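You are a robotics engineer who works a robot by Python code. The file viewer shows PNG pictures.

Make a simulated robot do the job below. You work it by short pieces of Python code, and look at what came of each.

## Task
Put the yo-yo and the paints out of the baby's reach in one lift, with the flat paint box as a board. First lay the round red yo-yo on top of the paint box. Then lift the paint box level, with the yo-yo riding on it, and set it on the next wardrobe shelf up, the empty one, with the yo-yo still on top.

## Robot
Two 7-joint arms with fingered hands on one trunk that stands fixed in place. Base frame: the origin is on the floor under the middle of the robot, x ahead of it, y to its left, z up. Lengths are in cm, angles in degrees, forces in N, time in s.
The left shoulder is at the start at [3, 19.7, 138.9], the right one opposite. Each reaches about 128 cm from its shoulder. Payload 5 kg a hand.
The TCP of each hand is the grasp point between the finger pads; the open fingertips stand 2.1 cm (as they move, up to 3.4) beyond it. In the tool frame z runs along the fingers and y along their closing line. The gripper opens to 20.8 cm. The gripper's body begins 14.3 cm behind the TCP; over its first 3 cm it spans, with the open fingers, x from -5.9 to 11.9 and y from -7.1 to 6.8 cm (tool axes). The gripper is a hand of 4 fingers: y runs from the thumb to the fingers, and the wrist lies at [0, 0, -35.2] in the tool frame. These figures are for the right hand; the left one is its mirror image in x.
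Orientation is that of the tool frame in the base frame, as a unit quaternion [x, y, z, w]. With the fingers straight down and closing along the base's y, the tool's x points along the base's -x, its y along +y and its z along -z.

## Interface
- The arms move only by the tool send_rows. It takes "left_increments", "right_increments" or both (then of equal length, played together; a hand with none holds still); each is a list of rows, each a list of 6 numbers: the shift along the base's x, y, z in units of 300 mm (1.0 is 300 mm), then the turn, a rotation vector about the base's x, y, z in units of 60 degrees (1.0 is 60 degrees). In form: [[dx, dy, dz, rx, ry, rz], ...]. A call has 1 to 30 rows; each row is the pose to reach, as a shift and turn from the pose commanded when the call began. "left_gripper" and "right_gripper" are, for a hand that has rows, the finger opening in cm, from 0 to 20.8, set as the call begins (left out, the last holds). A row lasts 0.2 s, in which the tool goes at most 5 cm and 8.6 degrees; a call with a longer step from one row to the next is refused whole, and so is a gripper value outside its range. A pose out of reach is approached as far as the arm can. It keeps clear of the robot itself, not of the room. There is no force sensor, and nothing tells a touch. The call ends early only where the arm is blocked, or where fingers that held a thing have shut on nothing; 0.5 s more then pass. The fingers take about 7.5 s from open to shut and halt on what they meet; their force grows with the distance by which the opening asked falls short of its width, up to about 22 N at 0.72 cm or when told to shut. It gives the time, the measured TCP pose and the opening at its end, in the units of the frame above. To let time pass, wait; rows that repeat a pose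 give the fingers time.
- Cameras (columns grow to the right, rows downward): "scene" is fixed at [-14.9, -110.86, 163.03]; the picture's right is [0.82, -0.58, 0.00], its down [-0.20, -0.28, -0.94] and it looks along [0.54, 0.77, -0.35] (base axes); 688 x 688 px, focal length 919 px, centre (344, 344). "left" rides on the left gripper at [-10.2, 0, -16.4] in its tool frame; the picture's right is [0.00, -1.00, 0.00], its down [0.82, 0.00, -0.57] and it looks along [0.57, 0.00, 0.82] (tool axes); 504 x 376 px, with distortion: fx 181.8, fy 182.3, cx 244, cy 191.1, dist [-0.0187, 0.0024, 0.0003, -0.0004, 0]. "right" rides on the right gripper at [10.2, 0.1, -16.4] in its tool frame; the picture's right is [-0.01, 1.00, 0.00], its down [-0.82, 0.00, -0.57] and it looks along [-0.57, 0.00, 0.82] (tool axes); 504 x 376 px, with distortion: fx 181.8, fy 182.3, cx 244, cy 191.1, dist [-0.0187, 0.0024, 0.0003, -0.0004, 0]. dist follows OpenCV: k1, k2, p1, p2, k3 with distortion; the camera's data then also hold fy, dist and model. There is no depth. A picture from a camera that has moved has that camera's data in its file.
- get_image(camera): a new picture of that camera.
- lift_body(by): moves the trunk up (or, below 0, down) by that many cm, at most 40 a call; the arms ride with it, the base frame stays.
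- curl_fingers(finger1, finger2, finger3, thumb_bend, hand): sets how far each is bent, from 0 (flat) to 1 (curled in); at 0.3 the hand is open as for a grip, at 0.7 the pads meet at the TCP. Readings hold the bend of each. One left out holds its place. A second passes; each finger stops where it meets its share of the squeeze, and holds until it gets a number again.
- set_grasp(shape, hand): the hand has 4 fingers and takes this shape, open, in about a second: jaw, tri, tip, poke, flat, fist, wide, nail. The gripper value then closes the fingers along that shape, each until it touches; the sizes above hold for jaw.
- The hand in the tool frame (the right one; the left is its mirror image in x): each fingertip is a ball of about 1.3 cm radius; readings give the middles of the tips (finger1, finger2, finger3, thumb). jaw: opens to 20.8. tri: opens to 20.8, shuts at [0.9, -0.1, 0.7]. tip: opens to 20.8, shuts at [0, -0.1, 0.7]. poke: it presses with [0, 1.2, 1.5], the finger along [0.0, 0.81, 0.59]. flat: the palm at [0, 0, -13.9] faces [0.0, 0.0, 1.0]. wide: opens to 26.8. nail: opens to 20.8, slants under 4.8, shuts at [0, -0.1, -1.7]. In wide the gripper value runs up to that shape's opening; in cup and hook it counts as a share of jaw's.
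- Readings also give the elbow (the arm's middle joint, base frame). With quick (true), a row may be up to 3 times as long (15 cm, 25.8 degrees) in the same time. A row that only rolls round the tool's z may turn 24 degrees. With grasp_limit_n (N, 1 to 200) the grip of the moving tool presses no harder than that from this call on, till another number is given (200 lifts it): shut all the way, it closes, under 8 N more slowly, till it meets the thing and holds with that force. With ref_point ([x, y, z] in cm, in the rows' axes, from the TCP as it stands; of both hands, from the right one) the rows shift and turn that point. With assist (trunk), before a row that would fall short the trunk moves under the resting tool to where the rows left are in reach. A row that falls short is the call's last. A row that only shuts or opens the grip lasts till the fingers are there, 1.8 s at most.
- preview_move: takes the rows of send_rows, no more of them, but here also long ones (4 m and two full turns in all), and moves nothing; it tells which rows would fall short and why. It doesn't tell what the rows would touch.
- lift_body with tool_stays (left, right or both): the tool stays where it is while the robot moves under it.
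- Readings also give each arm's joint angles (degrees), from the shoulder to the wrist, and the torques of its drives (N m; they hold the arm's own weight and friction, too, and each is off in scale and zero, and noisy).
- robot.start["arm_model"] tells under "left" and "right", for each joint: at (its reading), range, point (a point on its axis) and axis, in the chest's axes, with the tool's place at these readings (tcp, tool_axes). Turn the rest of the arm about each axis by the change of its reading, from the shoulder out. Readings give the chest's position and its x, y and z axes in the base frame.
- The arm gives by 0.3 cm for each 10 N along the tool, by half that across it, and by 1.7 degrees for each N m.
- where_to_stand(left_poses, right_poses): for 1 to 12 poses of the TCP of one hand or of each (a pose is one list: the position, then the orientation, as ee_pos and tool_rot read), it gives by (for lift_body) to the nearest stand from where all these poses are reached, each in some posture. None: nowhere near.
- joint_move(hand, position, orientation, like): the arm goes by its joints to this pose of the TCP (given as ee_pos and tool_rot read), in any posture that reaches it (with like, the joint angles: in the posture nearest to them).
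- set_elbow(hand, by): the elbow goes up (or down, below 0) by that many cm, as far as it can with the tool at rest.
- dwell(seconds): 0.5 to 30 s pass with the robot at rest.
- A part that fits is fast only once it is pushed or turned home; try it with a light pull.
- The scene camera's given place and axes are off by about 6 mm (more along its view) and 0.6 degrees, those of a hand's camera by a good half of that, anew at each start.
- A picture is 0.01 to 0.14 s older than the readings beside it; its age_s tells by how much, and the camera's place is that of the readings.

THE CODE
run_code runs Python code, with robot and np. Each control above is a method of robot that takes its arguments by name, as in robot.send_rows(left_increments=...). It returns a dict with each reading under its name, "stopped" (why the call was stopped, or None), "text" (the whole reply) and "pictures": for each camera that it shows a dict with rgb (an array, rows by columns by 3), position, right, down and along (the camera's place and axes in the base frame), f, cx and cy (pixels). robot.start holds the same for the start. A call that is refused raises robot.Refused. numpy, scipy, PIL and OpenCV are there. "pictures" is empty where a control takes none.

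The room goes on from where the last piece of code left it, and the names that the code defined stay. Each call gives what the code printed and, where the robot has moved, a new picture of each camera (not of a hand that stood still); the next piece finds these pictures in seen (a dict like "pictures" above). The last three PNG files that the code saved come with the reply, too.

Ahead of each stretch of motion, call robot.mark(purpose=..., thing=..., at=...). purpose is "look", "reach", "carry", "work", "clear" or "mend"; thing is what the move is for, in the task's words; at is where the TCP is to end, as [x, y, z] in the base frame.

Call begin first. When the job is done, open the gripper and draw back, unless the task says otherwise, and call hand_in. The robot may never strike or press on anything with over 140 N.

Request:
begin()

```text
The code runs in /workdir/runs/start0.
time: 0.0
left_ee_pos: [37.63, 42.64, 141.36]
left_tool_rot: [0.0, 1.0, 0.0, -0.001]
left_opening: 20.77
left_shape: jaw
left_bend: [0.3, 0.3, 0.3, 0.3]
left_fingertips: [[-3.68, 11.75, 0.78], [0.05, 11.7, 0.77], [3.74, 11.68, 0.84], [0.0, -11.97, 0.62]]
left_joint angles: [13.9, -15.9, -0.2, 116.3, -20.1, 75.4, 80.4]
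left_joint torques: [-4.38, -10.6, 10.26, -14.34, -0.31, 0.02, 0.32]
left_elbow: [-5.53, 33.77, 184.1]
right_ee_pos: [57.17, -31.27, 135.38]
right_tool_rot: [0.0, 1.0, 0.0, 0.0]
right_opening: 20.78
right_shape: jaw
right_bend: [0.3, 0.3, 0.3, 0.3]
right_fingertips: [[3.75, 11.64, 0.85], [0.08, 11.69, 0.82], [-3.71, 11.64, 0.84], [0.06, -11.92, 0.57]]
right_joint angles: [28.9, 9.9, 32.7, 103.6, -26.8, 71.3, -77.1]
right_joint torques: [-11.26, -34.35, 9.26, -18.19, -0.05, -0.26, -0.36]
right_elbow: [14.22, -39.06, 181.45]
trunk travel left (down, up): [-24.1, 24.9]
chest position: [0.23, 0.07, 138.78]
chest axes: [[1.0, -0.0004, -0.0022], [0.0004, 1.0, -0.0002], [0.0022, 0.0002, 1.0]]
at 0 s; pictures: scene, right, left
```

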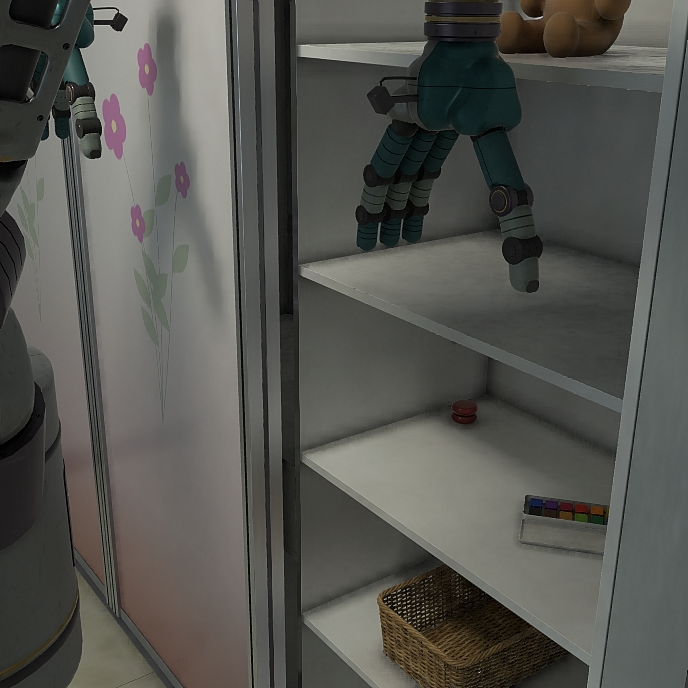

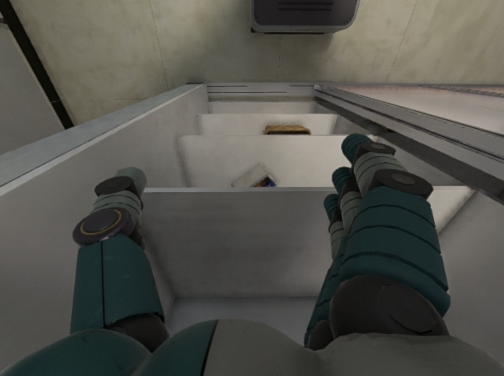

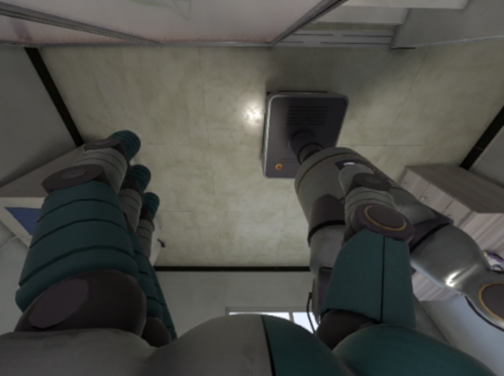

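```python
import numpy as np, cv2, json
from PIL import Image
S=robot.start
for k,v in S.items():
    if k not in('pictures','text'): print(k,v)
for c,p in S['pictures'].items():
    print(c,{k:v for k,v in p.items() if k!='rgb'})
def save(img,name,box=None,s=3,gamma=1.0):
    im=img if box is None else img[box[1]:box[3],box[0]:box[2]]
    im=(255*(im/255.0)**gamma).astype(np.uint8)
    im=cv2.resize(im,None,fx=s,fy=s,interpolation=cv2.INTER_CUBIC)
    Image.fromarray(im).save(name)
P0=S['pictures']
save(P0['scene']['rgb'],'a.png',(420,370,640,590),5,0.7)
save(P0['right']['rgb'],'b.png',(150,60,400,240),5,0.7)
save(P0['scene']['rgb'],'c.png',None,2,0.7)
```

```text
stopped None
time 0.0
left_ee_pos [37.63, 42.64, 141.36]
left_tool_rot [0.0, 1.0, 0.0, -0.001]
left_opening 20.77
left_shape jaw
left_bend [0.3, 0.3, 0.3, 0.3]
left_fingertips [[-3.68, 11.75, 0.78], [0.05, 11.7, 0.77], [3.74, 11.68, 0.84], [0.0, -11.97, 0.62]]
left_joint angles [13.9, -15.9, -0.2, 116.3, -20.1, 75.4, 80.4]
left_joint torques [-4.38, -10.6, 10.26, -14.34, -0.31, 0.02, 0.32]
left_elbow [-5.53, 33.77, 184.1]
right_ee_pos [57.17, -31.27, 135.38]
right_tool_rot [0.0, 1.0, 0.0, 0.0]
right_opening 20.78
right_shape jaw
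right_bend [0.3, 0.3, 0.3, 0.3]
right_fingertips [[3.75, 11.64, 0.85], [0.08, 11.69, 0.82], [-3.71, 11.64, 0.84], [0.06, -11.92, 0.57]]
right_joint angles [28.9, 9.9, 32.7, 103.6, -26.8, 71.3, -77.1]
right_joint torques [-11.26, -34.35, 9.26, -18.19, -0.05, -0.26, -0.36]
right_elbow [14.22, -39.06, 181.45]
trunk travel left (down, up) [-24.1, 24.9]
chest position [0.23, 0.07, 138.78]
chest axes [[1.0, -0.0004, -0.0022], [0.0004, 1.0, -0.0002], [0.0022, 0.0002, 1.0]]
arm_model {'left': {'at': [13.85, -15.92, -0.15, 116.28, -20.13, 75.43, 80.37], 'range': [[-129.0, 129.0], [-84.0, 118.0], [-147.0, 147.0], [2.0, 147.0], [-164.0, 164.0], [-115.0, 115.0], [-172.0, 172.0]], 'point': [[2.73, 13.56, -16.54], [2.69, 19.66, 0.18], [-1.16, 23.5, 13.46], [-6.13, 33.82, 45.23], [8.11, 37.74, 45.63], [36.79, 42.6, 38.18], [36.81, 42.6, 31.18]], 'axis': [[-0.0021, 0.3427, 0.9395], [-0.2387, 0.9121, -0.3333], [0.2684, -0.2678, -0.9253], [-0.2412, 0.9113, -0.3337], [-0.9551, -0.1618, 0.2484], [-0.1671, 0.9859, -0.0003], [-0.0034, -0.0002, 1.0]], 'slides': [False, False, False, False, False, False, False], 'tcp': [36.9, 42.6, 2.96], 'tool_axes': [[-1.0, 0.0001, -0.0034], [0.0001, 1.0, 0.0002], [0.0034, 0.0002, -1.0]]}, 'right': {'at': [28.9, 9.87, 32.67, 103.61, -26.84, 71.34, -77.11], 'range': [[-129.0, 129.0], [-84.0, 118.0], [-147.0, 147.0], [2.0, 147.0], [-164.0, 164.0], [-115.0, 115.0], [-172.0, 172.0]], 'point': [[2.73, -13.61, -16.55], [2.69, -19.72, 0.17], [4.81, -25.69, 13.05], [14.02, -39.11, 42.63], [28.71, -37.74, 41.81], [56.48, -31.39, 32.29], [56.5, -31.39, 25.29]], 'axis': [[0.0021, 0.3431, -0.9393], [0.4827, 0.8223, 0.3014], [0.148, -0.4158, 0.8973], [-0.0596, 0.9019, 0.4278], [0.9247, 0.2114, -0.3168], [-0.223, 0.9748, -0.0005], [0.0034, 0.0003, -1.0]], 'slides': [False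, False, False, False, False, False, False], 'tcp': [56.59, -31.38, -2.92], 'tool_axes': [[-1.0, 0.0001, -0.0034], [0.0001, 1.0, 0.0003], [0.0034, 0.0003, -1.0]]}}
scene {'position': array([ -14.9 , -110.86,  163.03]), 'right': array([ 0.8166, -0.5772,  0.    ]), 'down': array([-0.1996, -0.2824, -0.9383]), 'along': array([ 0.5416,  0.7663, -0.3458]), 'f': 919.2, 'cx': 344.0, 'cy': 344.0, 'age_s': 0.116}
right {'position': array([ 47.  , -31.35, 151.86]), 'right': array([5.4e-03, 1.0e+00, 9.0e-04]), 'down': array([ 0.8215, -0.005 ,  0.5701]), 'along': array([ 0.5701, -0.0023, -0.8216]), 'f': 181.8, 'cx': 244.0, 'cy': 191.1, 'fy': 182.3, 'dist': array([-0.0187,  0.0024,  0.0003, -0.0004,  0.    ]), 'model': 'radial', 'age_s': 0.131}
left {'position': array([ 47.87,  42.66, 157.73]), 'right': array([ 3.9e-03, -1.0e+00,  6.0e-04]), 'down': array([-0.8197, -0.0028,  0.5728]), 'along': array([-0.5728, -0.0027, -0.8197]), 'f': 181.8, 'cx': 244.0, 'cy': 191.1, 'fy': 182.3, 'dist': array([-0.0187,  0.0024,  0.0003, -0.0004,  0.    ]), 'model': 'radial', 'age_s': 0.105}
at 0 s; pictures: a.png, b.png, c.png
```

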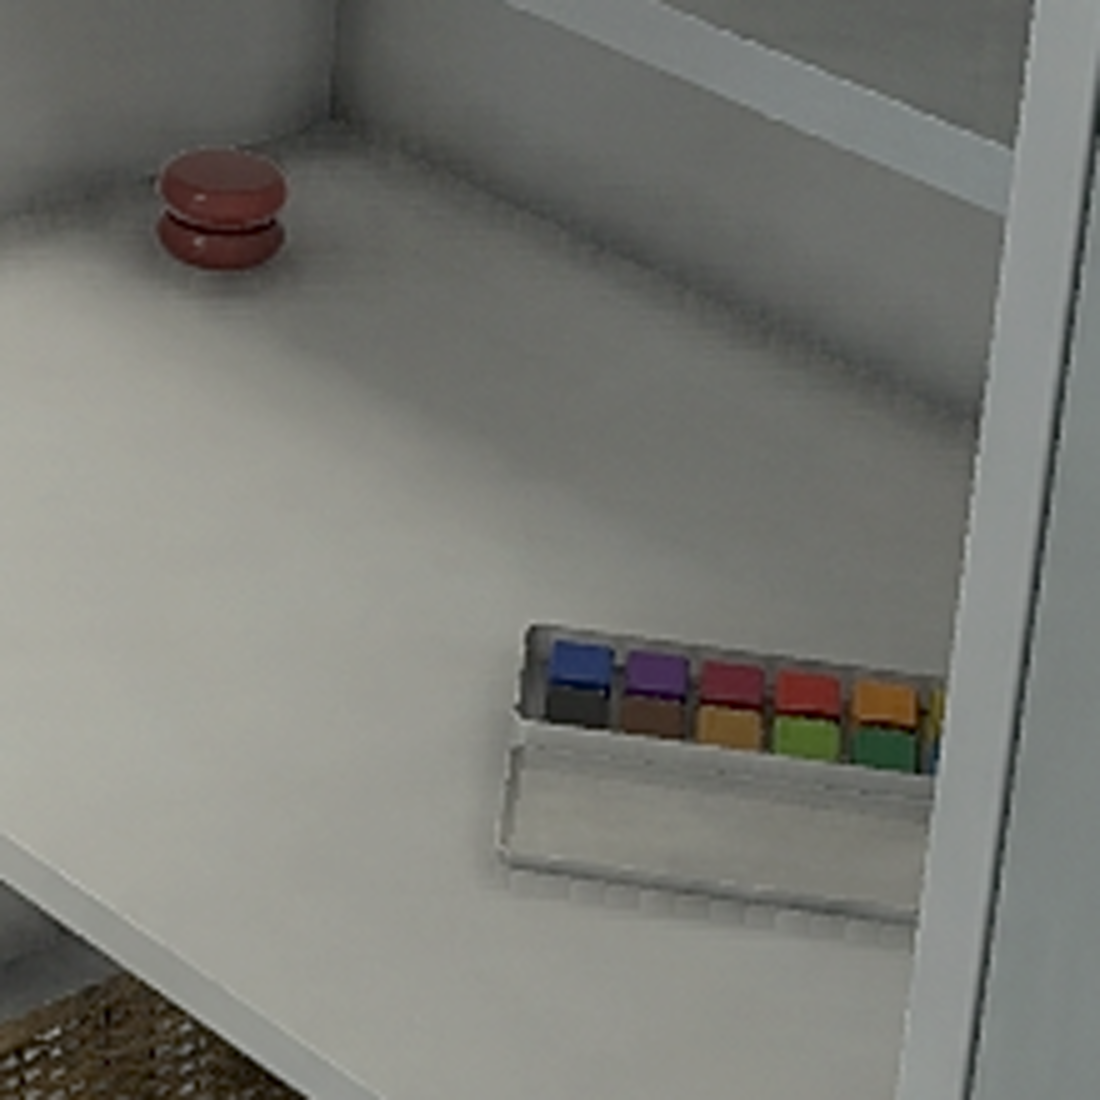

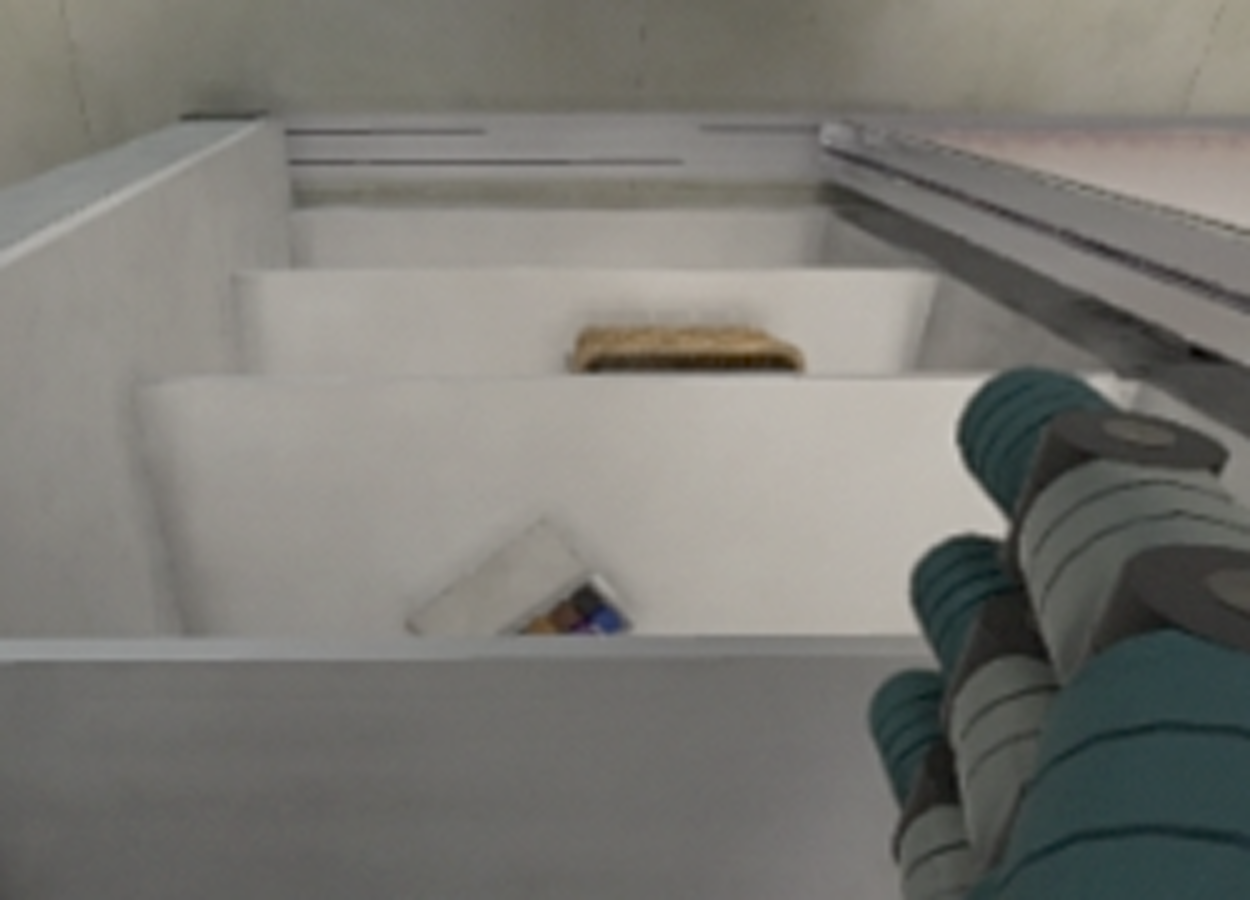

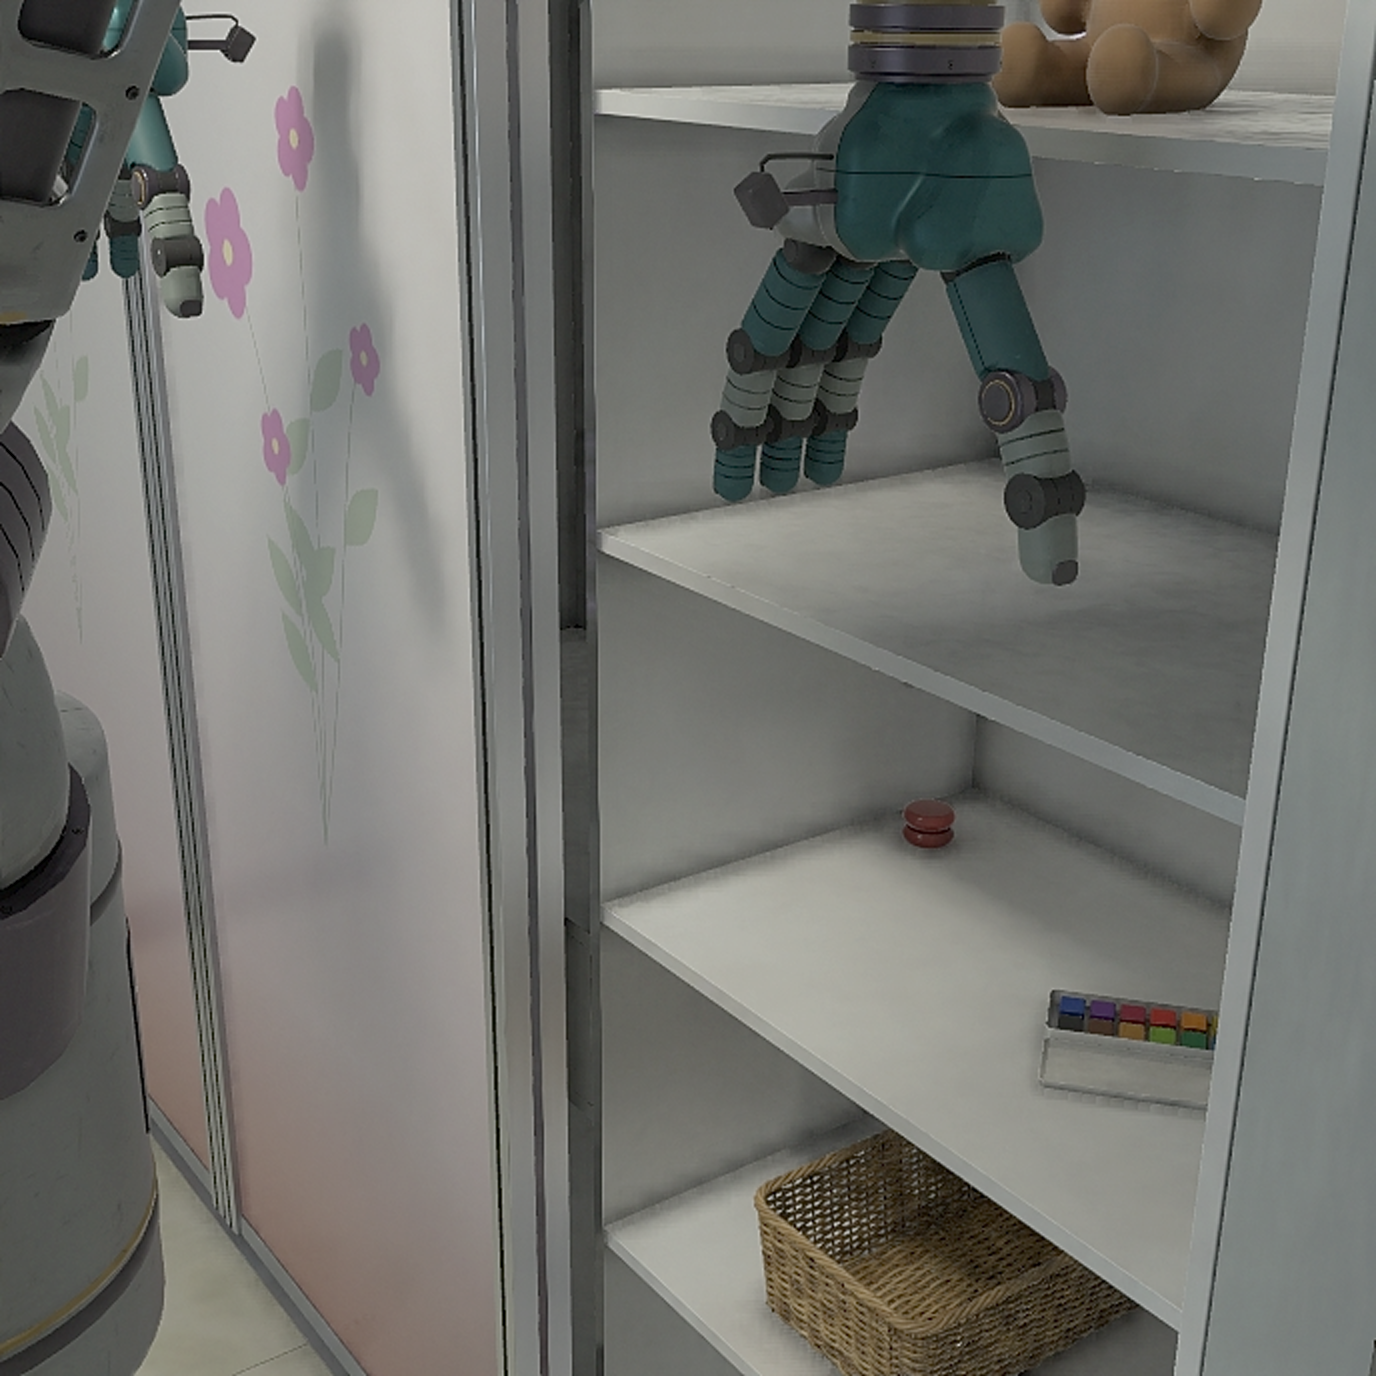

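```python
from scipy.spatial.transform import Rotation as R
from scipy.optimize import least_squares
np.set_printoptions(precision=2,suppress=True)
def ray(p,u,v):
    fx=p['f'];fy=p.get('fy',fx)
    if 'dist' in p:
        K=np.array([[fx,0,p['cx']],[0,fy,p['cy']],[0,0,1.]])
        x,y=cv2.undistortPoints(np.array([[[u,v]]],float),K,np.array(p['dist'],float))[0,0]
    else: x,y=(u-p['cx'])/fx,(v-p['cy'])/fy
    d=np.array(p['along'])+x*np.array(p['right'])+y*np.array(p['down'])
    return np.array(p['position'],float),d/np.linalg.norm(d)
def proj(p,X):
    X=np.atleast_2d(X)-p['position']
    c=np.c_[X@p['right'],X@p['down'],X@p['along']]
    fx=p['f'];fy=p.get('fy',fx)
    K=np.array([[fx,0,p['cx']],[0,fy,p['cy']],[0,0,1.]])
    return cv2.projectPoints(c.astype(float),np.zeros(3),np.zeros(3),K,np.array(p.get('dist',np.zeros(5)),float))[0][:,0]
def tri(*obs):
    A=np.zeros((3,3));b=np.zeros(3);rs=[]
    for p,u,v in obs:
        o,d=ray(p,u,v);M=np.eye(3)-np.outer(d,d);A+=M;b+=M@o;rs.append((o,M))
    X=np.linalg.solve(A,b)
    return X,[round(float(np.linalg.norm(M@(X-o))),2) for o,M in rs]
def hit(p,u,v,val,ax=2):
    o,d=ray(p,u,v);return o+d*(val-o[ax])/d[ax]
sc=P0['scene'];rc=P0['right']
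print('shelf FL',tri((sc,302,453),(rc,377.6,136)))
print('lid corner',tri((sc,520,542),(rc,259,163.4)))
print('box corner',tri((sc,523,512),(rc,269,175)))
print('box corner2',tri((sc,525.5,495),(rc,276.5,185)))
print('upper FL',tri((sc,300,265.5),(rc,474,191)))
print('lower FL',tri((sc,303,614),(rc,337.6,114)))
save(rc['rgb'],'b.png',None,3,0.7)
save(P0['left']['rgb'],'c.png',None,3,0.7)
```

```text
shelf FL (array([68.55, 19.8 , 84.  ]), [0.64, 0.64])
lid corner (array([ 79.97, -25.12,  84.01]), [0.35, 0.35])
box corner (array([ 84.54, -20.95,  85.79]), [0.22, 0.22])
box corner2 (array([ 89.27, -17.24,  85.76]), [0.47, 0.47])
upper FL (array([ 68.99,  19.88, 120.07]), [0.81, 0.81])
lower FL (array([68.15, 19.73, 48.12]), [0.69, 0.69])
at 0 s; pictures: b.png, c.png
```

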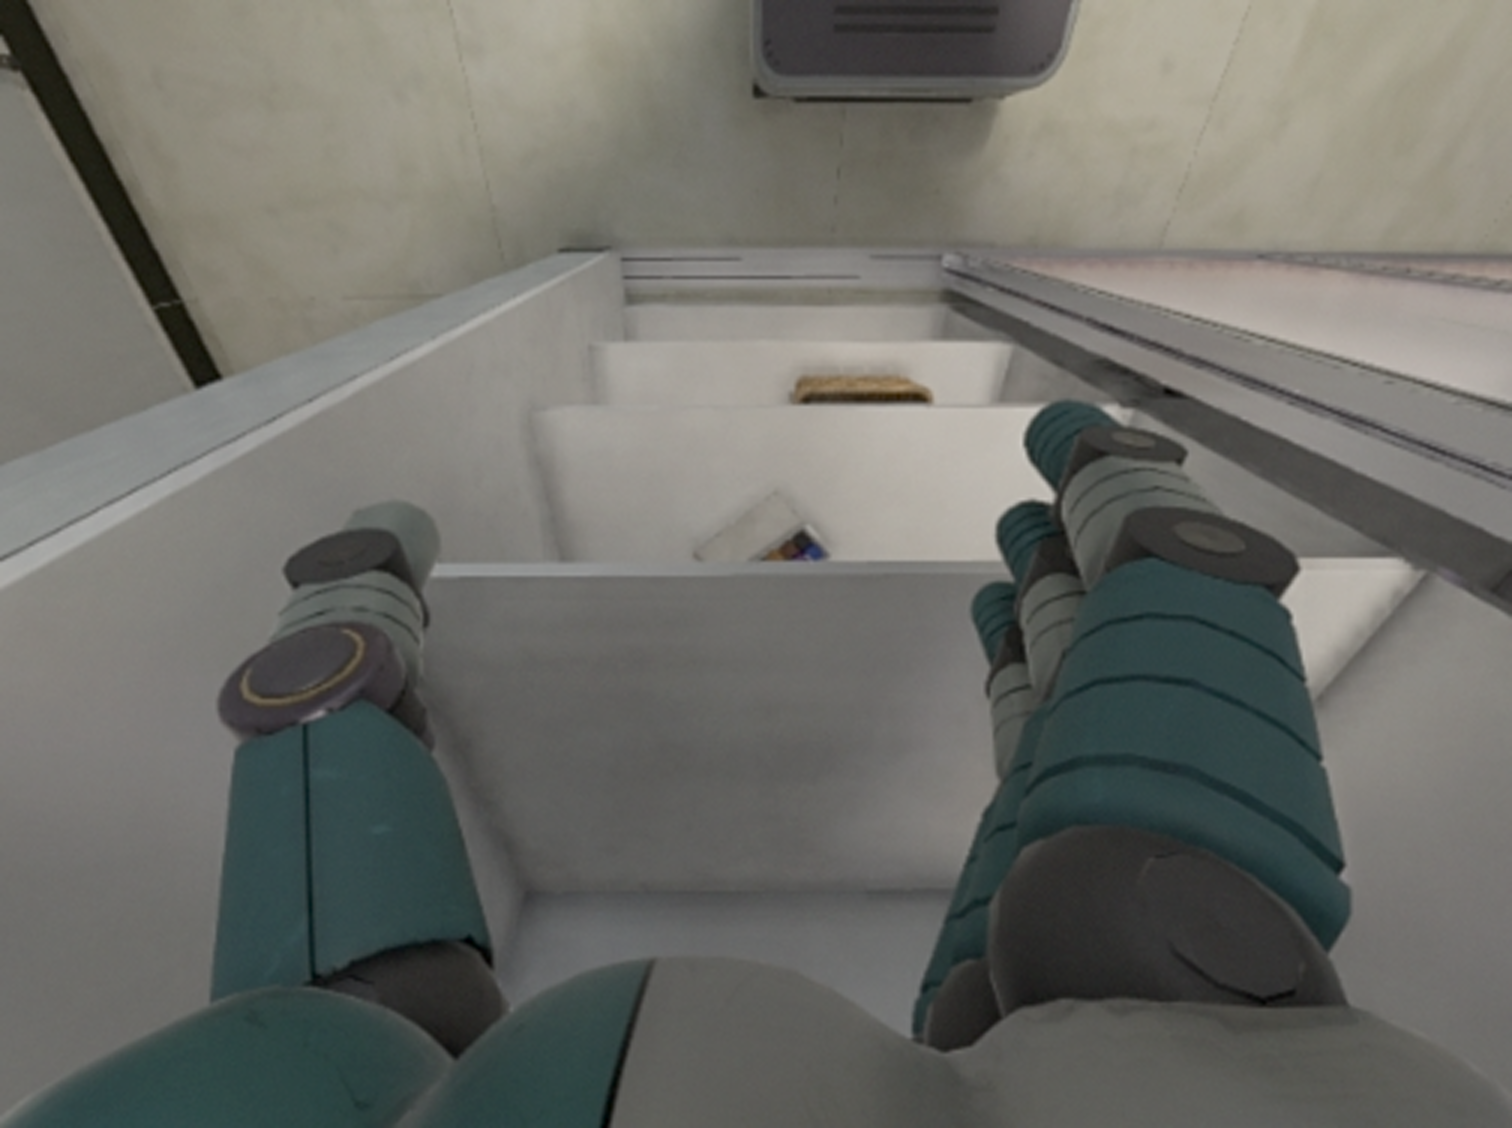

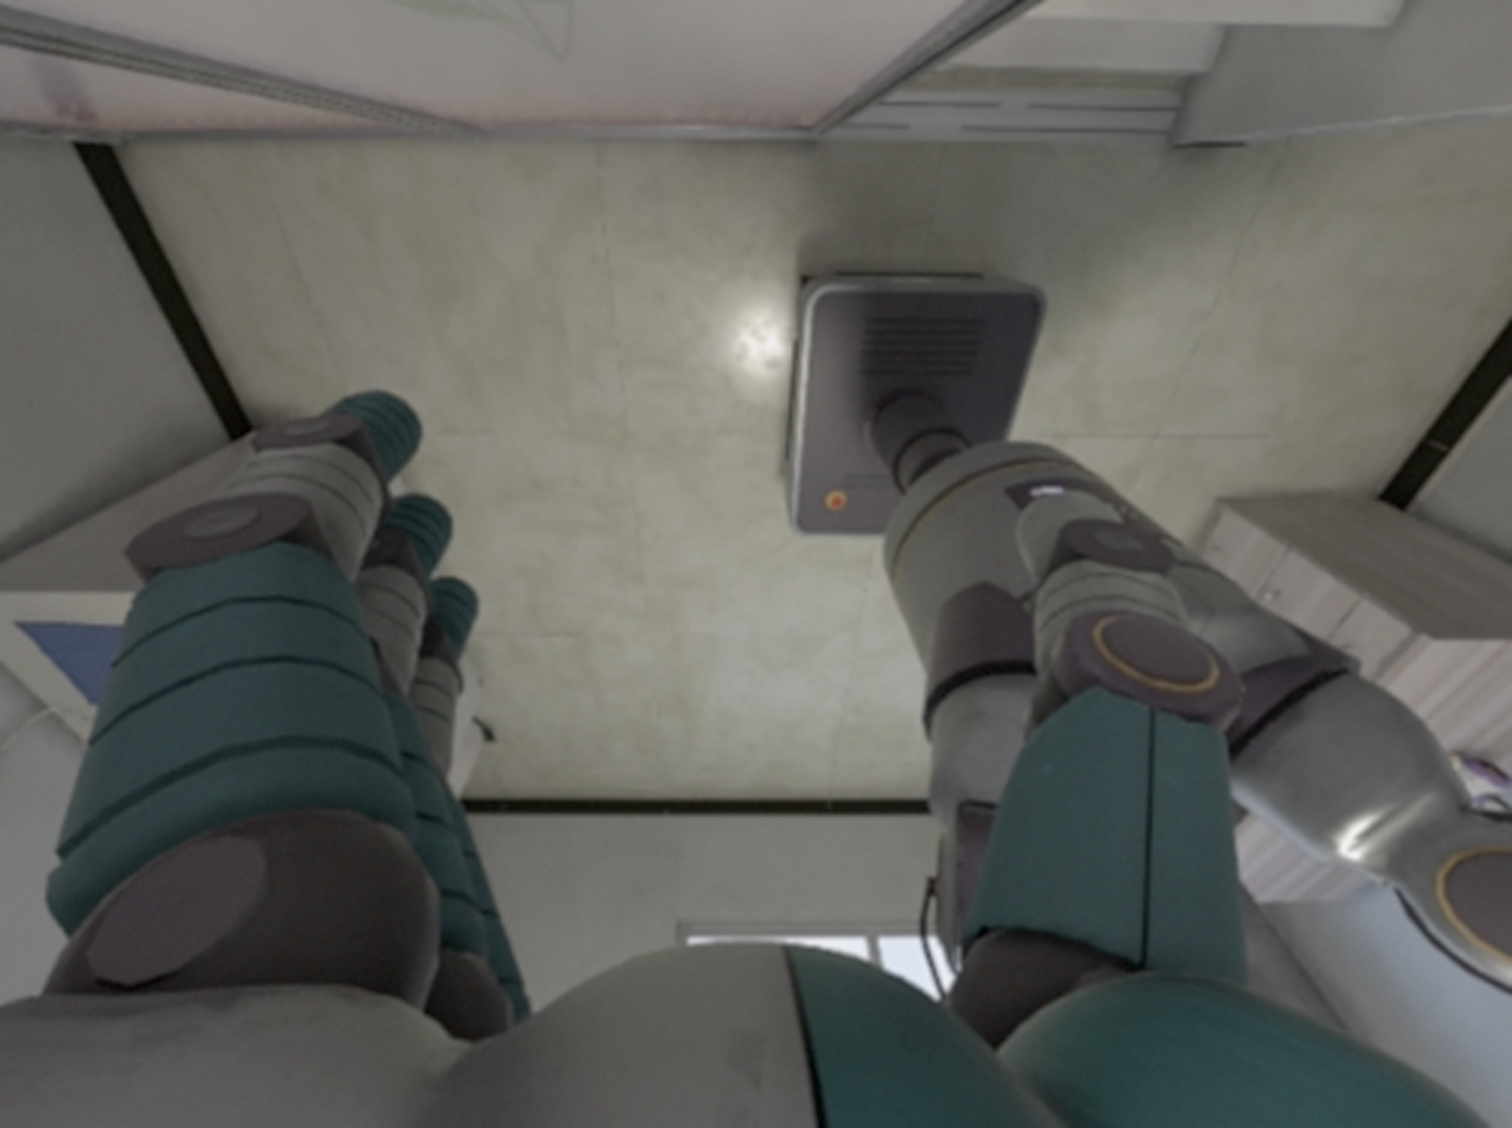

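```python
lc=P0['left']
print('back-left',hit(sc,486.5,394,84), hit(sc,497,230,120))
print('yoyo base',hit(sc,464.4,418.5,84),'top',hit(sc,464.7,405,87.3))
print('front right',hit(rc,177,136.4,84),hit(rc,196,114.5,48))
print('back right',hit(rc,175,297,120), 'front upper',hit(rc,200,192,120),hit(rc,200,188,68.7,0))
print('lid other',hit(rc,231,184.4,84.3))
print('floor side',hit(rc,203.5,83.5,0),hit(rc,186,83.5,0),hit(rc,315,85,0),hit(rc,315,96,0))
print('left cam floor',hit(lc,272,44,0),hit(lc,391,48,0),hit(lc,415,48,0))
print('top shelf',hit(sc,298,45,19.8,1),hit(sc,298,57,19.8,1))
print('door edge', hit(sc,281,400,62,0), hit(sc,281,400,58,0),hit(sc,265,400,57,0),hit(sc,299,400,66,0))
d=np.linalg.norm(hit(sc,464.4,412,85.7)-sc['position']);print(d, 25.6*d/919.2*(ray(sc,464,412)[1]@sc['along']))
ims=[robot.get_image(camera='scene')['pictures']['scene']['rgb'].astype(float) for i in range(8)]
avg=np.mean(ims,0)
save(avg,'a.png',(505,480,615,570),11,0.7)
save(avg,'b.png',(440,385,500,440),16,0.7)
ims=[robot.get_image(camera='right')['pictures']['right']['rgb'].astype(float) for i in range(6)]
save(np.mean(ims,0),'c.png',(220,150,290,200),16,1.3)
```

```text
back-left [116.01  20.87  84.  ] [116.81  21.41 120.  ]
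yoyo base [103.57  14.25  84.  ] top [103.05  13.81  87.3 ]
front right [ 68.89 -56.67  84.  ] [ 68.69 -57.28  48.  ]
back right [115.45 -56.64 120.  ] front upper [ 69.28 -40.86 120.  ] [ 68.7  -40.91 119.34]
lid other [ 90.26 -37.25  84.3 ]
floor side [ 57.51 -60.6    0.  ] [ 57.38 -73.3    0.  ] [58.75 20.54  0.  ] [65.96 22.06  0.  ]
left cam floor [59.84 23.47  0.  ] [ 58.78 -59.39   0.  ] [ 59.1  -76.29   0.  ]
top shelf [ 68.42  19.8  157.05] [ 68.38  19.8  155.21]
door edge [62.   17.23 97.58] [ 58.    10.57 100.99] [57.   14.18 99.94] [66.   17.62 96.43]
188.34717319597175 5.187779486630142
at 0 s; pictures: a.png, b.png, c.png
```

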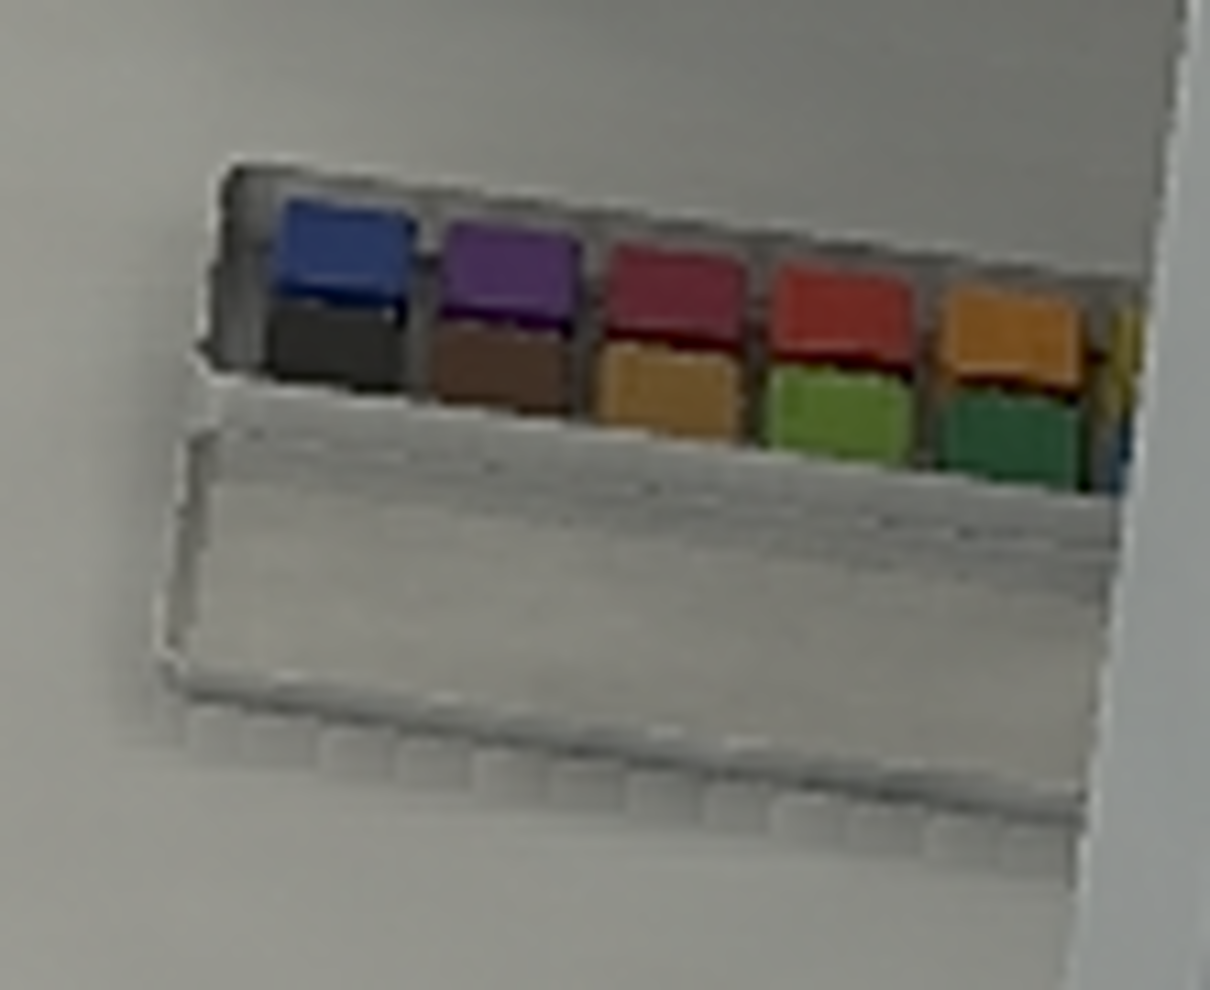

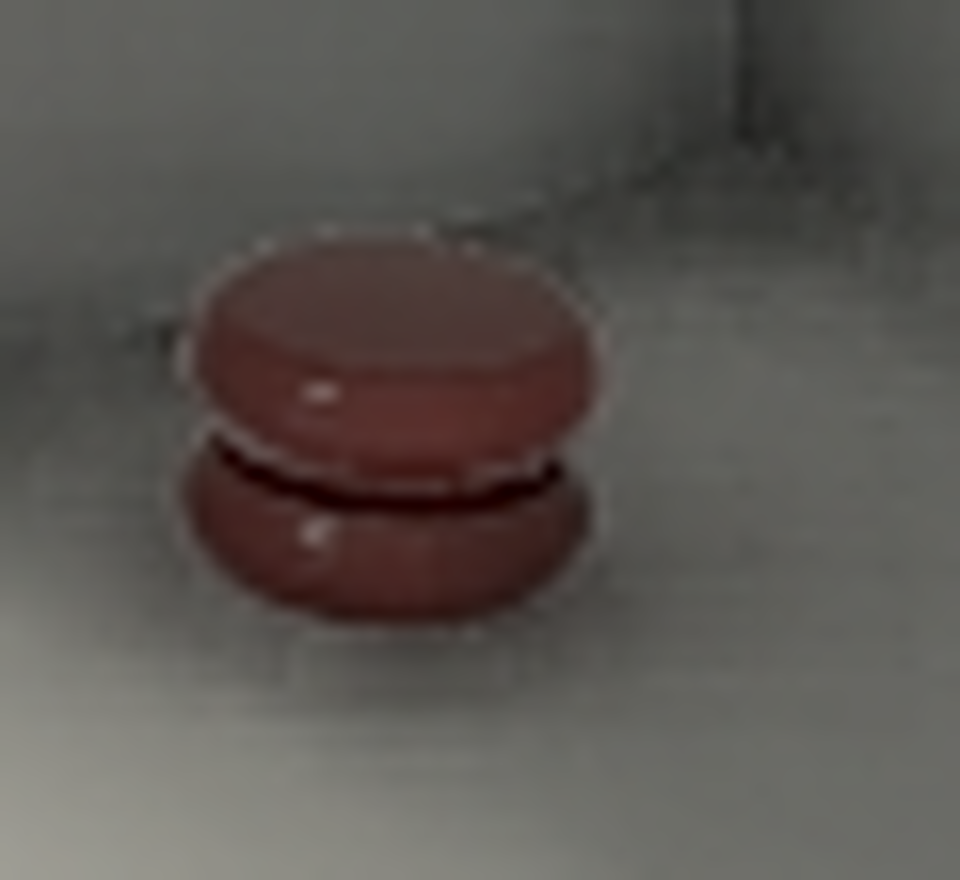

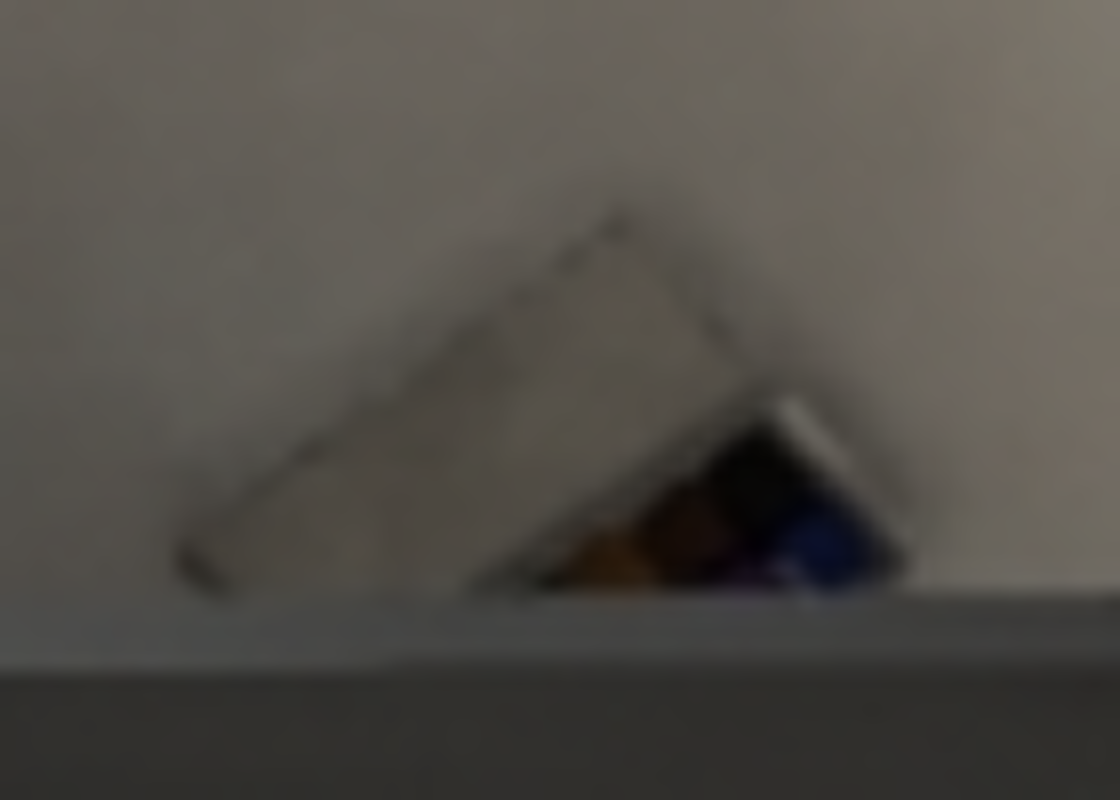

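```python
AM=S['arm_model']['right']
q0=np.array(AM['at']);PT=np.array(AM['point']);AX=np.array(AM['axis']);AX/=np.linalg.norm(AX,axis=1)[:,None]
RG=np.array(AM['range']);T0=np.array(AM['tcp']);R0=np.array(AM['tool_axes']).T
CH0=np.array(S['chest position']);CA=np.array(S['chest axes']).T
def fk(q,ch=CH0,ca=CA):
    Rm=np.eye(3);t=np.zeros(3);pts=[]
    for i in range(7):
        pts.append(Rm@PT[i]+t)
        Ri=R.from_rotvec(AX[i]*np.radians(q[i]-q0[i])).as_matrix()
        t=t+Rm@(PT[i]-Ri@PT[i]);Rm=Rm@Ri
    return ca@(Rm@T0+t)+ch, ca@Rm@R0, np.array(pts)@ca.T+ch
print(fk(q0))
def ori(yaw,pitch,roll=0):
    # camera on top, thumb left; pitch below the horizontal
    y,p=np.radians([yaw,pitch])
    z=np.array([np.cos(p)*np.cos(y),np.cos(p)*np.sin(y),-np.sin(p)])
    yy=np.array([np.sin(y),-np.cos(y),0]);x=np.cross(yy,z)
    return np.c_[x,yy,z]@R.from_euler('z',roll,degrees=True).as_matrix()
def ik(pos,Rt,qi,ch,ez=None):
    def f(q):
        p,Rm,pts=fk(q,ch)
        r=list(p-pos)+list(50*R.from_matrix(Rm@Rt.T).as_rotvec())
        if ez is not None:r.append(0.1*(pts[3][2]-ez))
        return np.r_[r,0.001*(q-qi)]
    s=least_squares(f,np.clip(qi,RG[:,0]+1,RG[:,1]-1),bounds=(RG[:,0],RG[:,1]))
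    return s.x,np.abs(s.fun[:6]).max()
BOX={'s84':([68.4,-57,82.2],[116,20,84]),'s120':([68.4,-57,118.2],[116,20,120]),'s156':([68.4,-57,154.2],[116,20,156.5]),
'right':([57,-75,0],[118,-56.6,230]),'left':([66,19.7,0],[118,22,230]),'door':([57,17,0],[67,150,230]),'back':([115.4,-60,0],[118,22,230])}
def dbox(P,b):
    lo,hi=map(np.array,b);return np.linalg.norm(np.maximum(np.maximum(lo-P,P-hi),0),axis=-1)
def clear(q,ch,half=12):
    p,Rm,pts=fk(q,ch);out={}
    seg=lambda a,b:np.linspace(a,b,12)
    T=lambda a:np.array(a)@Rm.T+p
    parts={'fore':(np.r_[seg(pts[3],pts[4]),seg(pts[4],pts[5])],6),'wrist':(seg(pts[5],T([0,0,-22])),5),
     'palm':(T([[x,y,z] for x in(-4,4) for y in(-5,5) for z in(-20,-14)]),2.5),'cam':(T([[10.2,0,-16.4]]),2.2),
     'tips':(T([[x,y,z] for x,y in((3.7,half),(-3.7,half),(0,-12)) for z in(0.8,-5)]),1.4)}
    for n,(P,r) in parts.items():
        d={k:dbox(P,b).min()-r for k,b in BOX.items()};k=min(d,key=d.get);out[n]=(k,round(float(d[k]),1))
    return out
for dz in(-15,-22):
  ch=CH0+[0,0,dz];print('dz',dz)
  qi=np.array([40,70,90,80,-60,60,0.])
  for name,pos,o in[('pre',[60,-22,100],ori(40,42)),('yoyo',[102.5,13,86.8],ori(40,42)),('box',[91,-26.5,86.5],ori(40,44)),('out',[57,-20,90],ori(40,44))]:
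    q,e=ik(np.array(pos),o,qi,ch,108);qi=q
    print(name,q,round(e,2),fk(q,ch)[2][[3,5]].ravel(),clear(q,ch))
```

```text
(array([ 56.8 , -31.33, 135.74]), array([[-1.,  0.,  0.],
       [ 0.,  1.,  0.],
       [-0.,  0., -1.]]), array([[  2.92, -13.54, 122.23],
       [  2.91, -19.65, 138.95],
       [  5.06, -25.62, 151.82],
       [ 14.33, -39.04, 181.39],
       [ 29.02, -37.67, 180.53],
       [ 56.77, -31.34, 170.95],
       [ 56.77, -31.34, 163.95]]))
dz -15
pre [  89.61   90.3    99.67  137.24 -101.05   63.47   94.66] 0.0 [  7.46 -64.73 108.    39.95 -38.82 123.56] {'fore': ('right', 18.6), 'wrist': ('s120', 16.2), 'palm': ('s120', 10.1), 'cam': ('s120', 10.3), 'tips': ('s120', 10.8)}
yoyo [  24.66  103.48   87.48   65.07 -117.99   47.56   92.38] 0.0 [ 46.94 -30.33 108.    82.45  -3.82 110.36] {'fore': ('s120', 1.8), 'wrist': ('s120', 2.8), 'palm': ('left', 5.3), 'cam': ('left', 7.9), 'tips': ('s84', -1.4)}
box [ 61.53  92.7   88.02  85.15 -95.55  52.12  68.5 ] 0.0 [ 29.45 -56.37 108.    71.6  -42.78 110.96] {'fore': ('right', 1.0), 'wrist': ('s120', 2.2), 'palm': ('s84', 6.8), 'cam': ('s120', 10.8), 'tips': ('s84', -1.4)}
out [  93.4    88.84   84.31  140.14 -112.84   54.37   97.42] 0.0 [  4.33 -64.93 108.    37.59 -36.28 114.46] {'fore': ('right', 22.1), 'wrist': ('s120', 21.8), 'palm': ('s120', 18.0), 'cam': ('s120', 15.5), 'tips': ('s84', 4.5)}
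dz -22
pre [ 87.71  82.22 105.84 136.52 -92.9   62.68  98.06] 0.0 [  8.91 -66.46 108.    39.95 -38.82 123.56] {'fore': ('right', 18.6), 'wrist': ('s120', 16.2), 'palm': ('s120', 10.1), 'cam': ('s120', 10.3), 'tips': ('s120', 10.8)}
yoyo [  23.15   94.15   81.15   67.37 -109.96   46.72   97.15] 0.0 [ 48.41 -32.19 108.    82.45  -3.82 110.36] {'fore': ('s120', 1.8), 'wrist': ('s120', 2.8), 'palm': ('left', 5.3), 'cam': ('left', 7.9), 'tips': ('s84', -1.4)}
box [ 60.46  83.85  85.75  86.99 -88.51  50.59  71.68] 0.0 [ 30.1  -58.22 108.    71.6  -42.78 110.96] {'fore': ('right', 0.1), 'wrist': ('s120', 2.2), 'palm': ('s84', 6.8), 'cam': ('s120', 10.8), 'tips': ('s84', -1.4)}
out [  91.48   80.82   91.34  141.62 -104.67   53.71  101.72] 0.0 [  5.97 -66.74 108.    37.59 -36.28 114.46] {'fore': ('right', 22.0), 'wrist': ('s120', 21.8), 'palm': ('s120', 18.0), 'cam': ('s120', 15.5), 'tips': ('s84', 4.5)}
at 0 s; pictures: none, as the robot has not moved
```

```python
ch=CH0+[0,0,-20]
qi=np.array([40,70,90,80,-60,60,0.])
for ez in(98,92):
  for name,pos,o in[('pre',[58,-20,101],ori(35,40)),('yoyo',[102.5,13,86.8],ori(40,42)),('box',[91,-26.5,86.5],ori(40,44)),('out',[57,-20,90],ori(40,44))]:
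    q,e=ik(np.array(pos),o,qi,ch,ez);qi=q
    print(name,q,round(e,2),fk(q,ch)[2][[3,5]].ravel(),clear(q,ch))
qp,e=ik(np.array([56,-20,122]),ori(30,36),np.array([90,100,110,135,-100,70,90.]),CH0,116)
print(qp,e)
for s in np.linspace(0,1,11):
    q=q0+(qp-q0)*s;print(round(s,1),fk(q)[0],clear(q,CH0))
```

```text
pre [  84.71   97.99  110.72  143.88 -104.85   77.48  105.8 ] 0.0 [ 11.29 -62.05  98.    35.9  -35.47 123.63] {'fore': ('right', 23.5), 'wrist': ('s120', 19.4), 'palm': ('s120', 12.6), 'cam': ('s120', 13.1), 'tips': ('s120', 10.7)}
yoyo [  21.62  113.49  110.75   66.89 -131.97   62.44   84.25] 0.0 [ 45.75 -25.5   98.02  82.45  -3.82 110.36] {'fore': ('s120', 1.8), 'wrist': ('s120', 2.8), 'palm': ('left', 5.3), 'cam': ('left', 7.9), 'tips': ('s84', -1.4)}
box [  59.53  101.14  103.45   86.61 -105.25   66.83   68.41] 0.0 [ 30.4  -53.    97.99  71.6  -42.78 110.96] {'fore': ('s120', 1.2), 'wrist': ('s120', 2.2), 'palm': ('s84', 6.8), 'cam': ('s120', 10.8), 'tips': ('s84', -1.4)}
out [  91.4    96.36   95.32  141.37 -108.34   67.42   95.79] 0.0 [  6.01 -62.76  98.    37.59 -36.28 114.46] {'fore': ('right', 22.1), 'wrist': ('s120', 21.8), 'palm': ('s120', 18.0), 'cam': ('s120', 15.5), 'tips': ('s84', 4.5)}
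pre [  80.71  107.06  115.9   143.88 -106.83   87.59  102.91] 0.0 [ 14.19 -57.78  92.01  35.9  -35.47 123.63] {'fore': ('right', 23.5), 'wrist': ('s120', 19.4), 'palm': ('s120', 12.6), 'cam': ('s120', 13.1), 'tips': ('s120', 10.7)}
yoyo [  19.32  118.    119.68   66.95 -137.85   66.23   80.09] 0.02 [ 44.96 -22.74  95.93  82.43  -3.83 110.34] {'fore': ('s120', 1.9), 'wrist': ('s120', 2.9), 'palm': ('left', 5.3), 'cam': ('left', 8.0), 'tips': ('s84', -1.4)}
box [  55.36  111.83  117.69   86.61 -116.12   78.33   63.87] 0.0 [ 31.7  -47.07  91.99  71.6  -42.78 110.96] {'fore': ('s120', 1.2), 'wrist': ('s120', 2.2), 'palm': ('s84', 6.8), 'cam': ('s120', 10.8), 'tips': ('s84', -1.4)}
out [  90.24  105.09   99.54  141.37 -109.71   76.29   92.58] 0.0 [  6.94 -59.2   91.99  37.59 -36.28 114.46] {'fore': ('right', 22.1), 'wrist': ('s120', 21.8), 'palm': ('s120', 18.0), 'cam': ('s120', 15.5), 'tips': ('s84', 4.5)}
[  86.74  100.68  112.12  147.   -108.12   77.42  109.24] 1.4806655292600368
0.0 [ 56.8  -31.33 135.74] {'fore': ('s156', 12.6), 'wrist': ('s156', 6.7), 'palm': ('s156', 5.1), 'cam': ('s156', 19.7), 'tips': ('right', 11.9)}
0.1 [ 54.33 -30.16 126.73] {'fore': ('s156', 4.8), 'wrist': ('s156', 5.1), 'palm': ('s156', 8.3), 'cam': ('s156', 21.9), 'tips': ('s120', 8.5)}
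0.2 [ 51.6  -28.42 119.38] {'fore': ('s156', 3.4), 'wrist': ('s156', 4.4), 'palm': ('s120', 12.1), 'cam': ('s156', 26.2), 'tips': ('s120', 7.6)}
0.3 [ 49.18 -25.98 113.68] {'fore': ('s156', 6.5), 'wrist': ('s156', 7.5), 'palm': ('s120', 9.2), 'cam': ('s120', 24.6), 'tips': ('s120', 8.3)}
0.4 [ 47.52 -22.91 109.66] {'fore': ('s156', 10.5), 'wrist': ('s156', 11.5), 'palm': ('s120', 9.3), 'cam': ('s120', 24.0), 'tips': ('s120', 10.0)}
0.5 [ 46.92 -19.49 107.42] {'fore': ('s156', 13.9), 'wrist': ('s156', 14.9), 'palm': ('s120', 10.4), 'cam': ('s120', 23.7), 'tips': ('s120', 10.4)}
0.6 [ 47.56 -16.24 107.08] {'fore': ('right', 15.3), 'wrist': ('s120', 16.3), 'palm': ('s120', 11.2), 'cam': ('s120', 22.7), 'tips': ('s120', 9.1)}
0.7 [ 49.42 -13.94 108.66] {'fore': ('right', 17.2), 'wrist': ('s120', 17.8), 'palm': ('s120', 12.1), 'cam': ('s120', 21.2), 'tips': ('s120', 6.8)}
0.8 [ 52.19 -13.46 112.02] {'fore': ('right', 19.7), 'wrist': ('s120', 19.7), 'palm': ('s120', 13.4), 'cam': ('s120', 20.2), 'tips': ('s120', 3.6)}
0.9 [ 55.21 -15.58 116.74] {'fore': ('right', 22.6), 'wrist': ('s120', 22.1), 'palm': ('s120', 15.3), 'cam': ('s120', 21.1), 'tips': ('s120', 0.5)}
1.0 [ 57.48 -20.77 122.21] {'fore': ('right', 25.5), 'wrist': ('s120', 25.2), 'palm': ('s120', 18.5), 'cam': ('s156', 19.8), 'tips': ('s120', 3.7)}
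at 0 s; pictures: none, as the robot has not moved
```

```python
for pos,o,ez in[([56,-30,116],ori(25,36),118),([57,-28,118],ori(28,36),120),([56,-26,116],ori(30,36),120),([56,-30,118],ori(20,36),122)]:
    qp,e=ik(np.array(pos),o,np.array([90,100,110,135,-100,70,90.]),CH0,ez)
    print(pos,qp,round(e,2))
    w=[];dev=[]
    for s in np.linspace(0,1,21):
        q=q0+(qp-q0)*s;c=clear(q,CH0);k=min(c,key=lambda k:c[k][1]);w.append((c[k][1],k,c[k][0],round(s,2)));dev.append(fk(q)[0])
    print('  ',sorted(w)[:4],np.min(dev,0))
    print('  lower',[min(v[1] for v in clear(qp,CH0+[0,0,-d]).values()) for d in(0,5,10,15,20)])
def rows_to(p0,Rs,ways,step=4.0,astep=7.0,ease=True):
    # smooth path through waypoints [(pos,R),...] as rows
    Ps=[np.array(p0,float)]+[np.array(w[0],float) for w in ways];Rr=[Rs]+[w[1] for w in ways]
    L=[max(np.linalg.norm(Ps[i+1]-Ps[i])/step,np.degrees(R.from_matrix(Rr[i+1]@Rr[i].T).magnitude())/astep,1e-6) for i in range(len(ways))]
    c=np.r_[0,np.cumsum(L)];n=int(np.ceil(c[-1]*(np.pi/2 if ease else 1)));n=max(n,1)
    t=np.arange(1,n+1)/n;s=c[-1]*((1-np.cos(np.pi*t))/2 if ease else t)
    rows=[]
    for x in s:
        i=min(np.searchsorted(c,x,side='right')-1,len(L)-1);a=min((x-c[i])/L[i],1)
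        p=Ps[i]+a*(Ps[i+1]-Ps[i]);Rm=R.from_rotvec(a*R.from_matrix(Rr[i+1]@Rr[i].T).as_rotvec()).as_matrix()@Rr[i]
        rows.append([float(v) for v in np.r_[(p-Ps[0])/30,np.degrees(R.from_matrix(Rm@Rs.T).as_rotvec())/60]])
    return rows
Rs=R.from_quat(S['right_tool_rot']).as_matrix()
rows=rows_to(S['right_ee_pos'],Rs,[([56,-28,117],ori(28,36))],ease=False)
print(len(rows));pv=robot.preview_move(right_increments=rows);print(pv)
```

```text
[56, -30, 116] [ 104.12   97.27  103.    145.96 -109.92   62.88  101.25] 0.0
   [(2.8, 'tips', 's120', np.float64(0.95)), (3.4, 'fore', 's156', np.float64(0.15)), (3.4, 'tips', 's120', np.float64(1.0)), (3.8, 'fore', 's156', np.float64(0.2))] [ 46.38 -32.41 101.7 ]
  lower [3.4, 5.3, 9.4, 11.8, 10.8]
[57, -28, 118] [ 100.53   94.6   104.56  144.84 -106.85   62.62  101.71] 0.0
   [(1.0, 'tips', 's120', np.float64(0.95)), (1.9, 'tips', 's120', np.float64(1.0)), (2.0, 'tips', 's120', np.float64(0.9)), (3.4, 'fore', 's156', np.float64(0.15))] [ 47.63 -31.83 103.63]
  lower [1.9, 2.8, 6.9, 10.5, 11.3]
[56, -26, 116] [ 101.66   94.3   100.58  146.21 -108.56   59.88  100.95] 0.0
   [(2.6, 'tips', 's120', np.float64(0.95)), (2.6, 'tips', 's120', np.float64(1.0)), (3.5, 'fore', 's156', np.float64(0.15)), (3.8, 'fore', 's156', np.float64(0.2))] [ 46.62 -32.35 101.81]
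  lower [2.6, 4.7, 8.8, 12.4, 10.1]
[56, -30, 118] [ 102.6    92.03  103.7   147.   -112.84   62.01  111.25] 0.83
   [(2.0, 'tips', 's120', np.float64(0.95)), (2.7, 'tips', 's120', np.float64(0.9)), (3.3, 'tips', 's120', np.float64(1.0)), (3.7, 'fore', 's156', np.float64(0.15))] [ 47.72 -32.62 102.99]
  lower [3.3, 4.1, 7.7, 11.3, 11.3]
23
{'stopped': None, 'text': 'every row is in reach\nright fingertips at the last pose, as now bent (base frame): [[63.9, -37.0, 119.6], [62.0, -38.0, 116.6], [60.1, -39.0, 113.6], [50.7, -17.4, 116.8]]', 'every row is in reach': '', 'right fingertips at the last pose, as now bent (base frame)': [[63.9, -37.0, 119.6], [62.0, -38.0, 116.6], [60.1, -39.0, 113.6], [50.7, -17.4, 116.8]], 'pictures': {}}
at 0 s; pictures: scene
```

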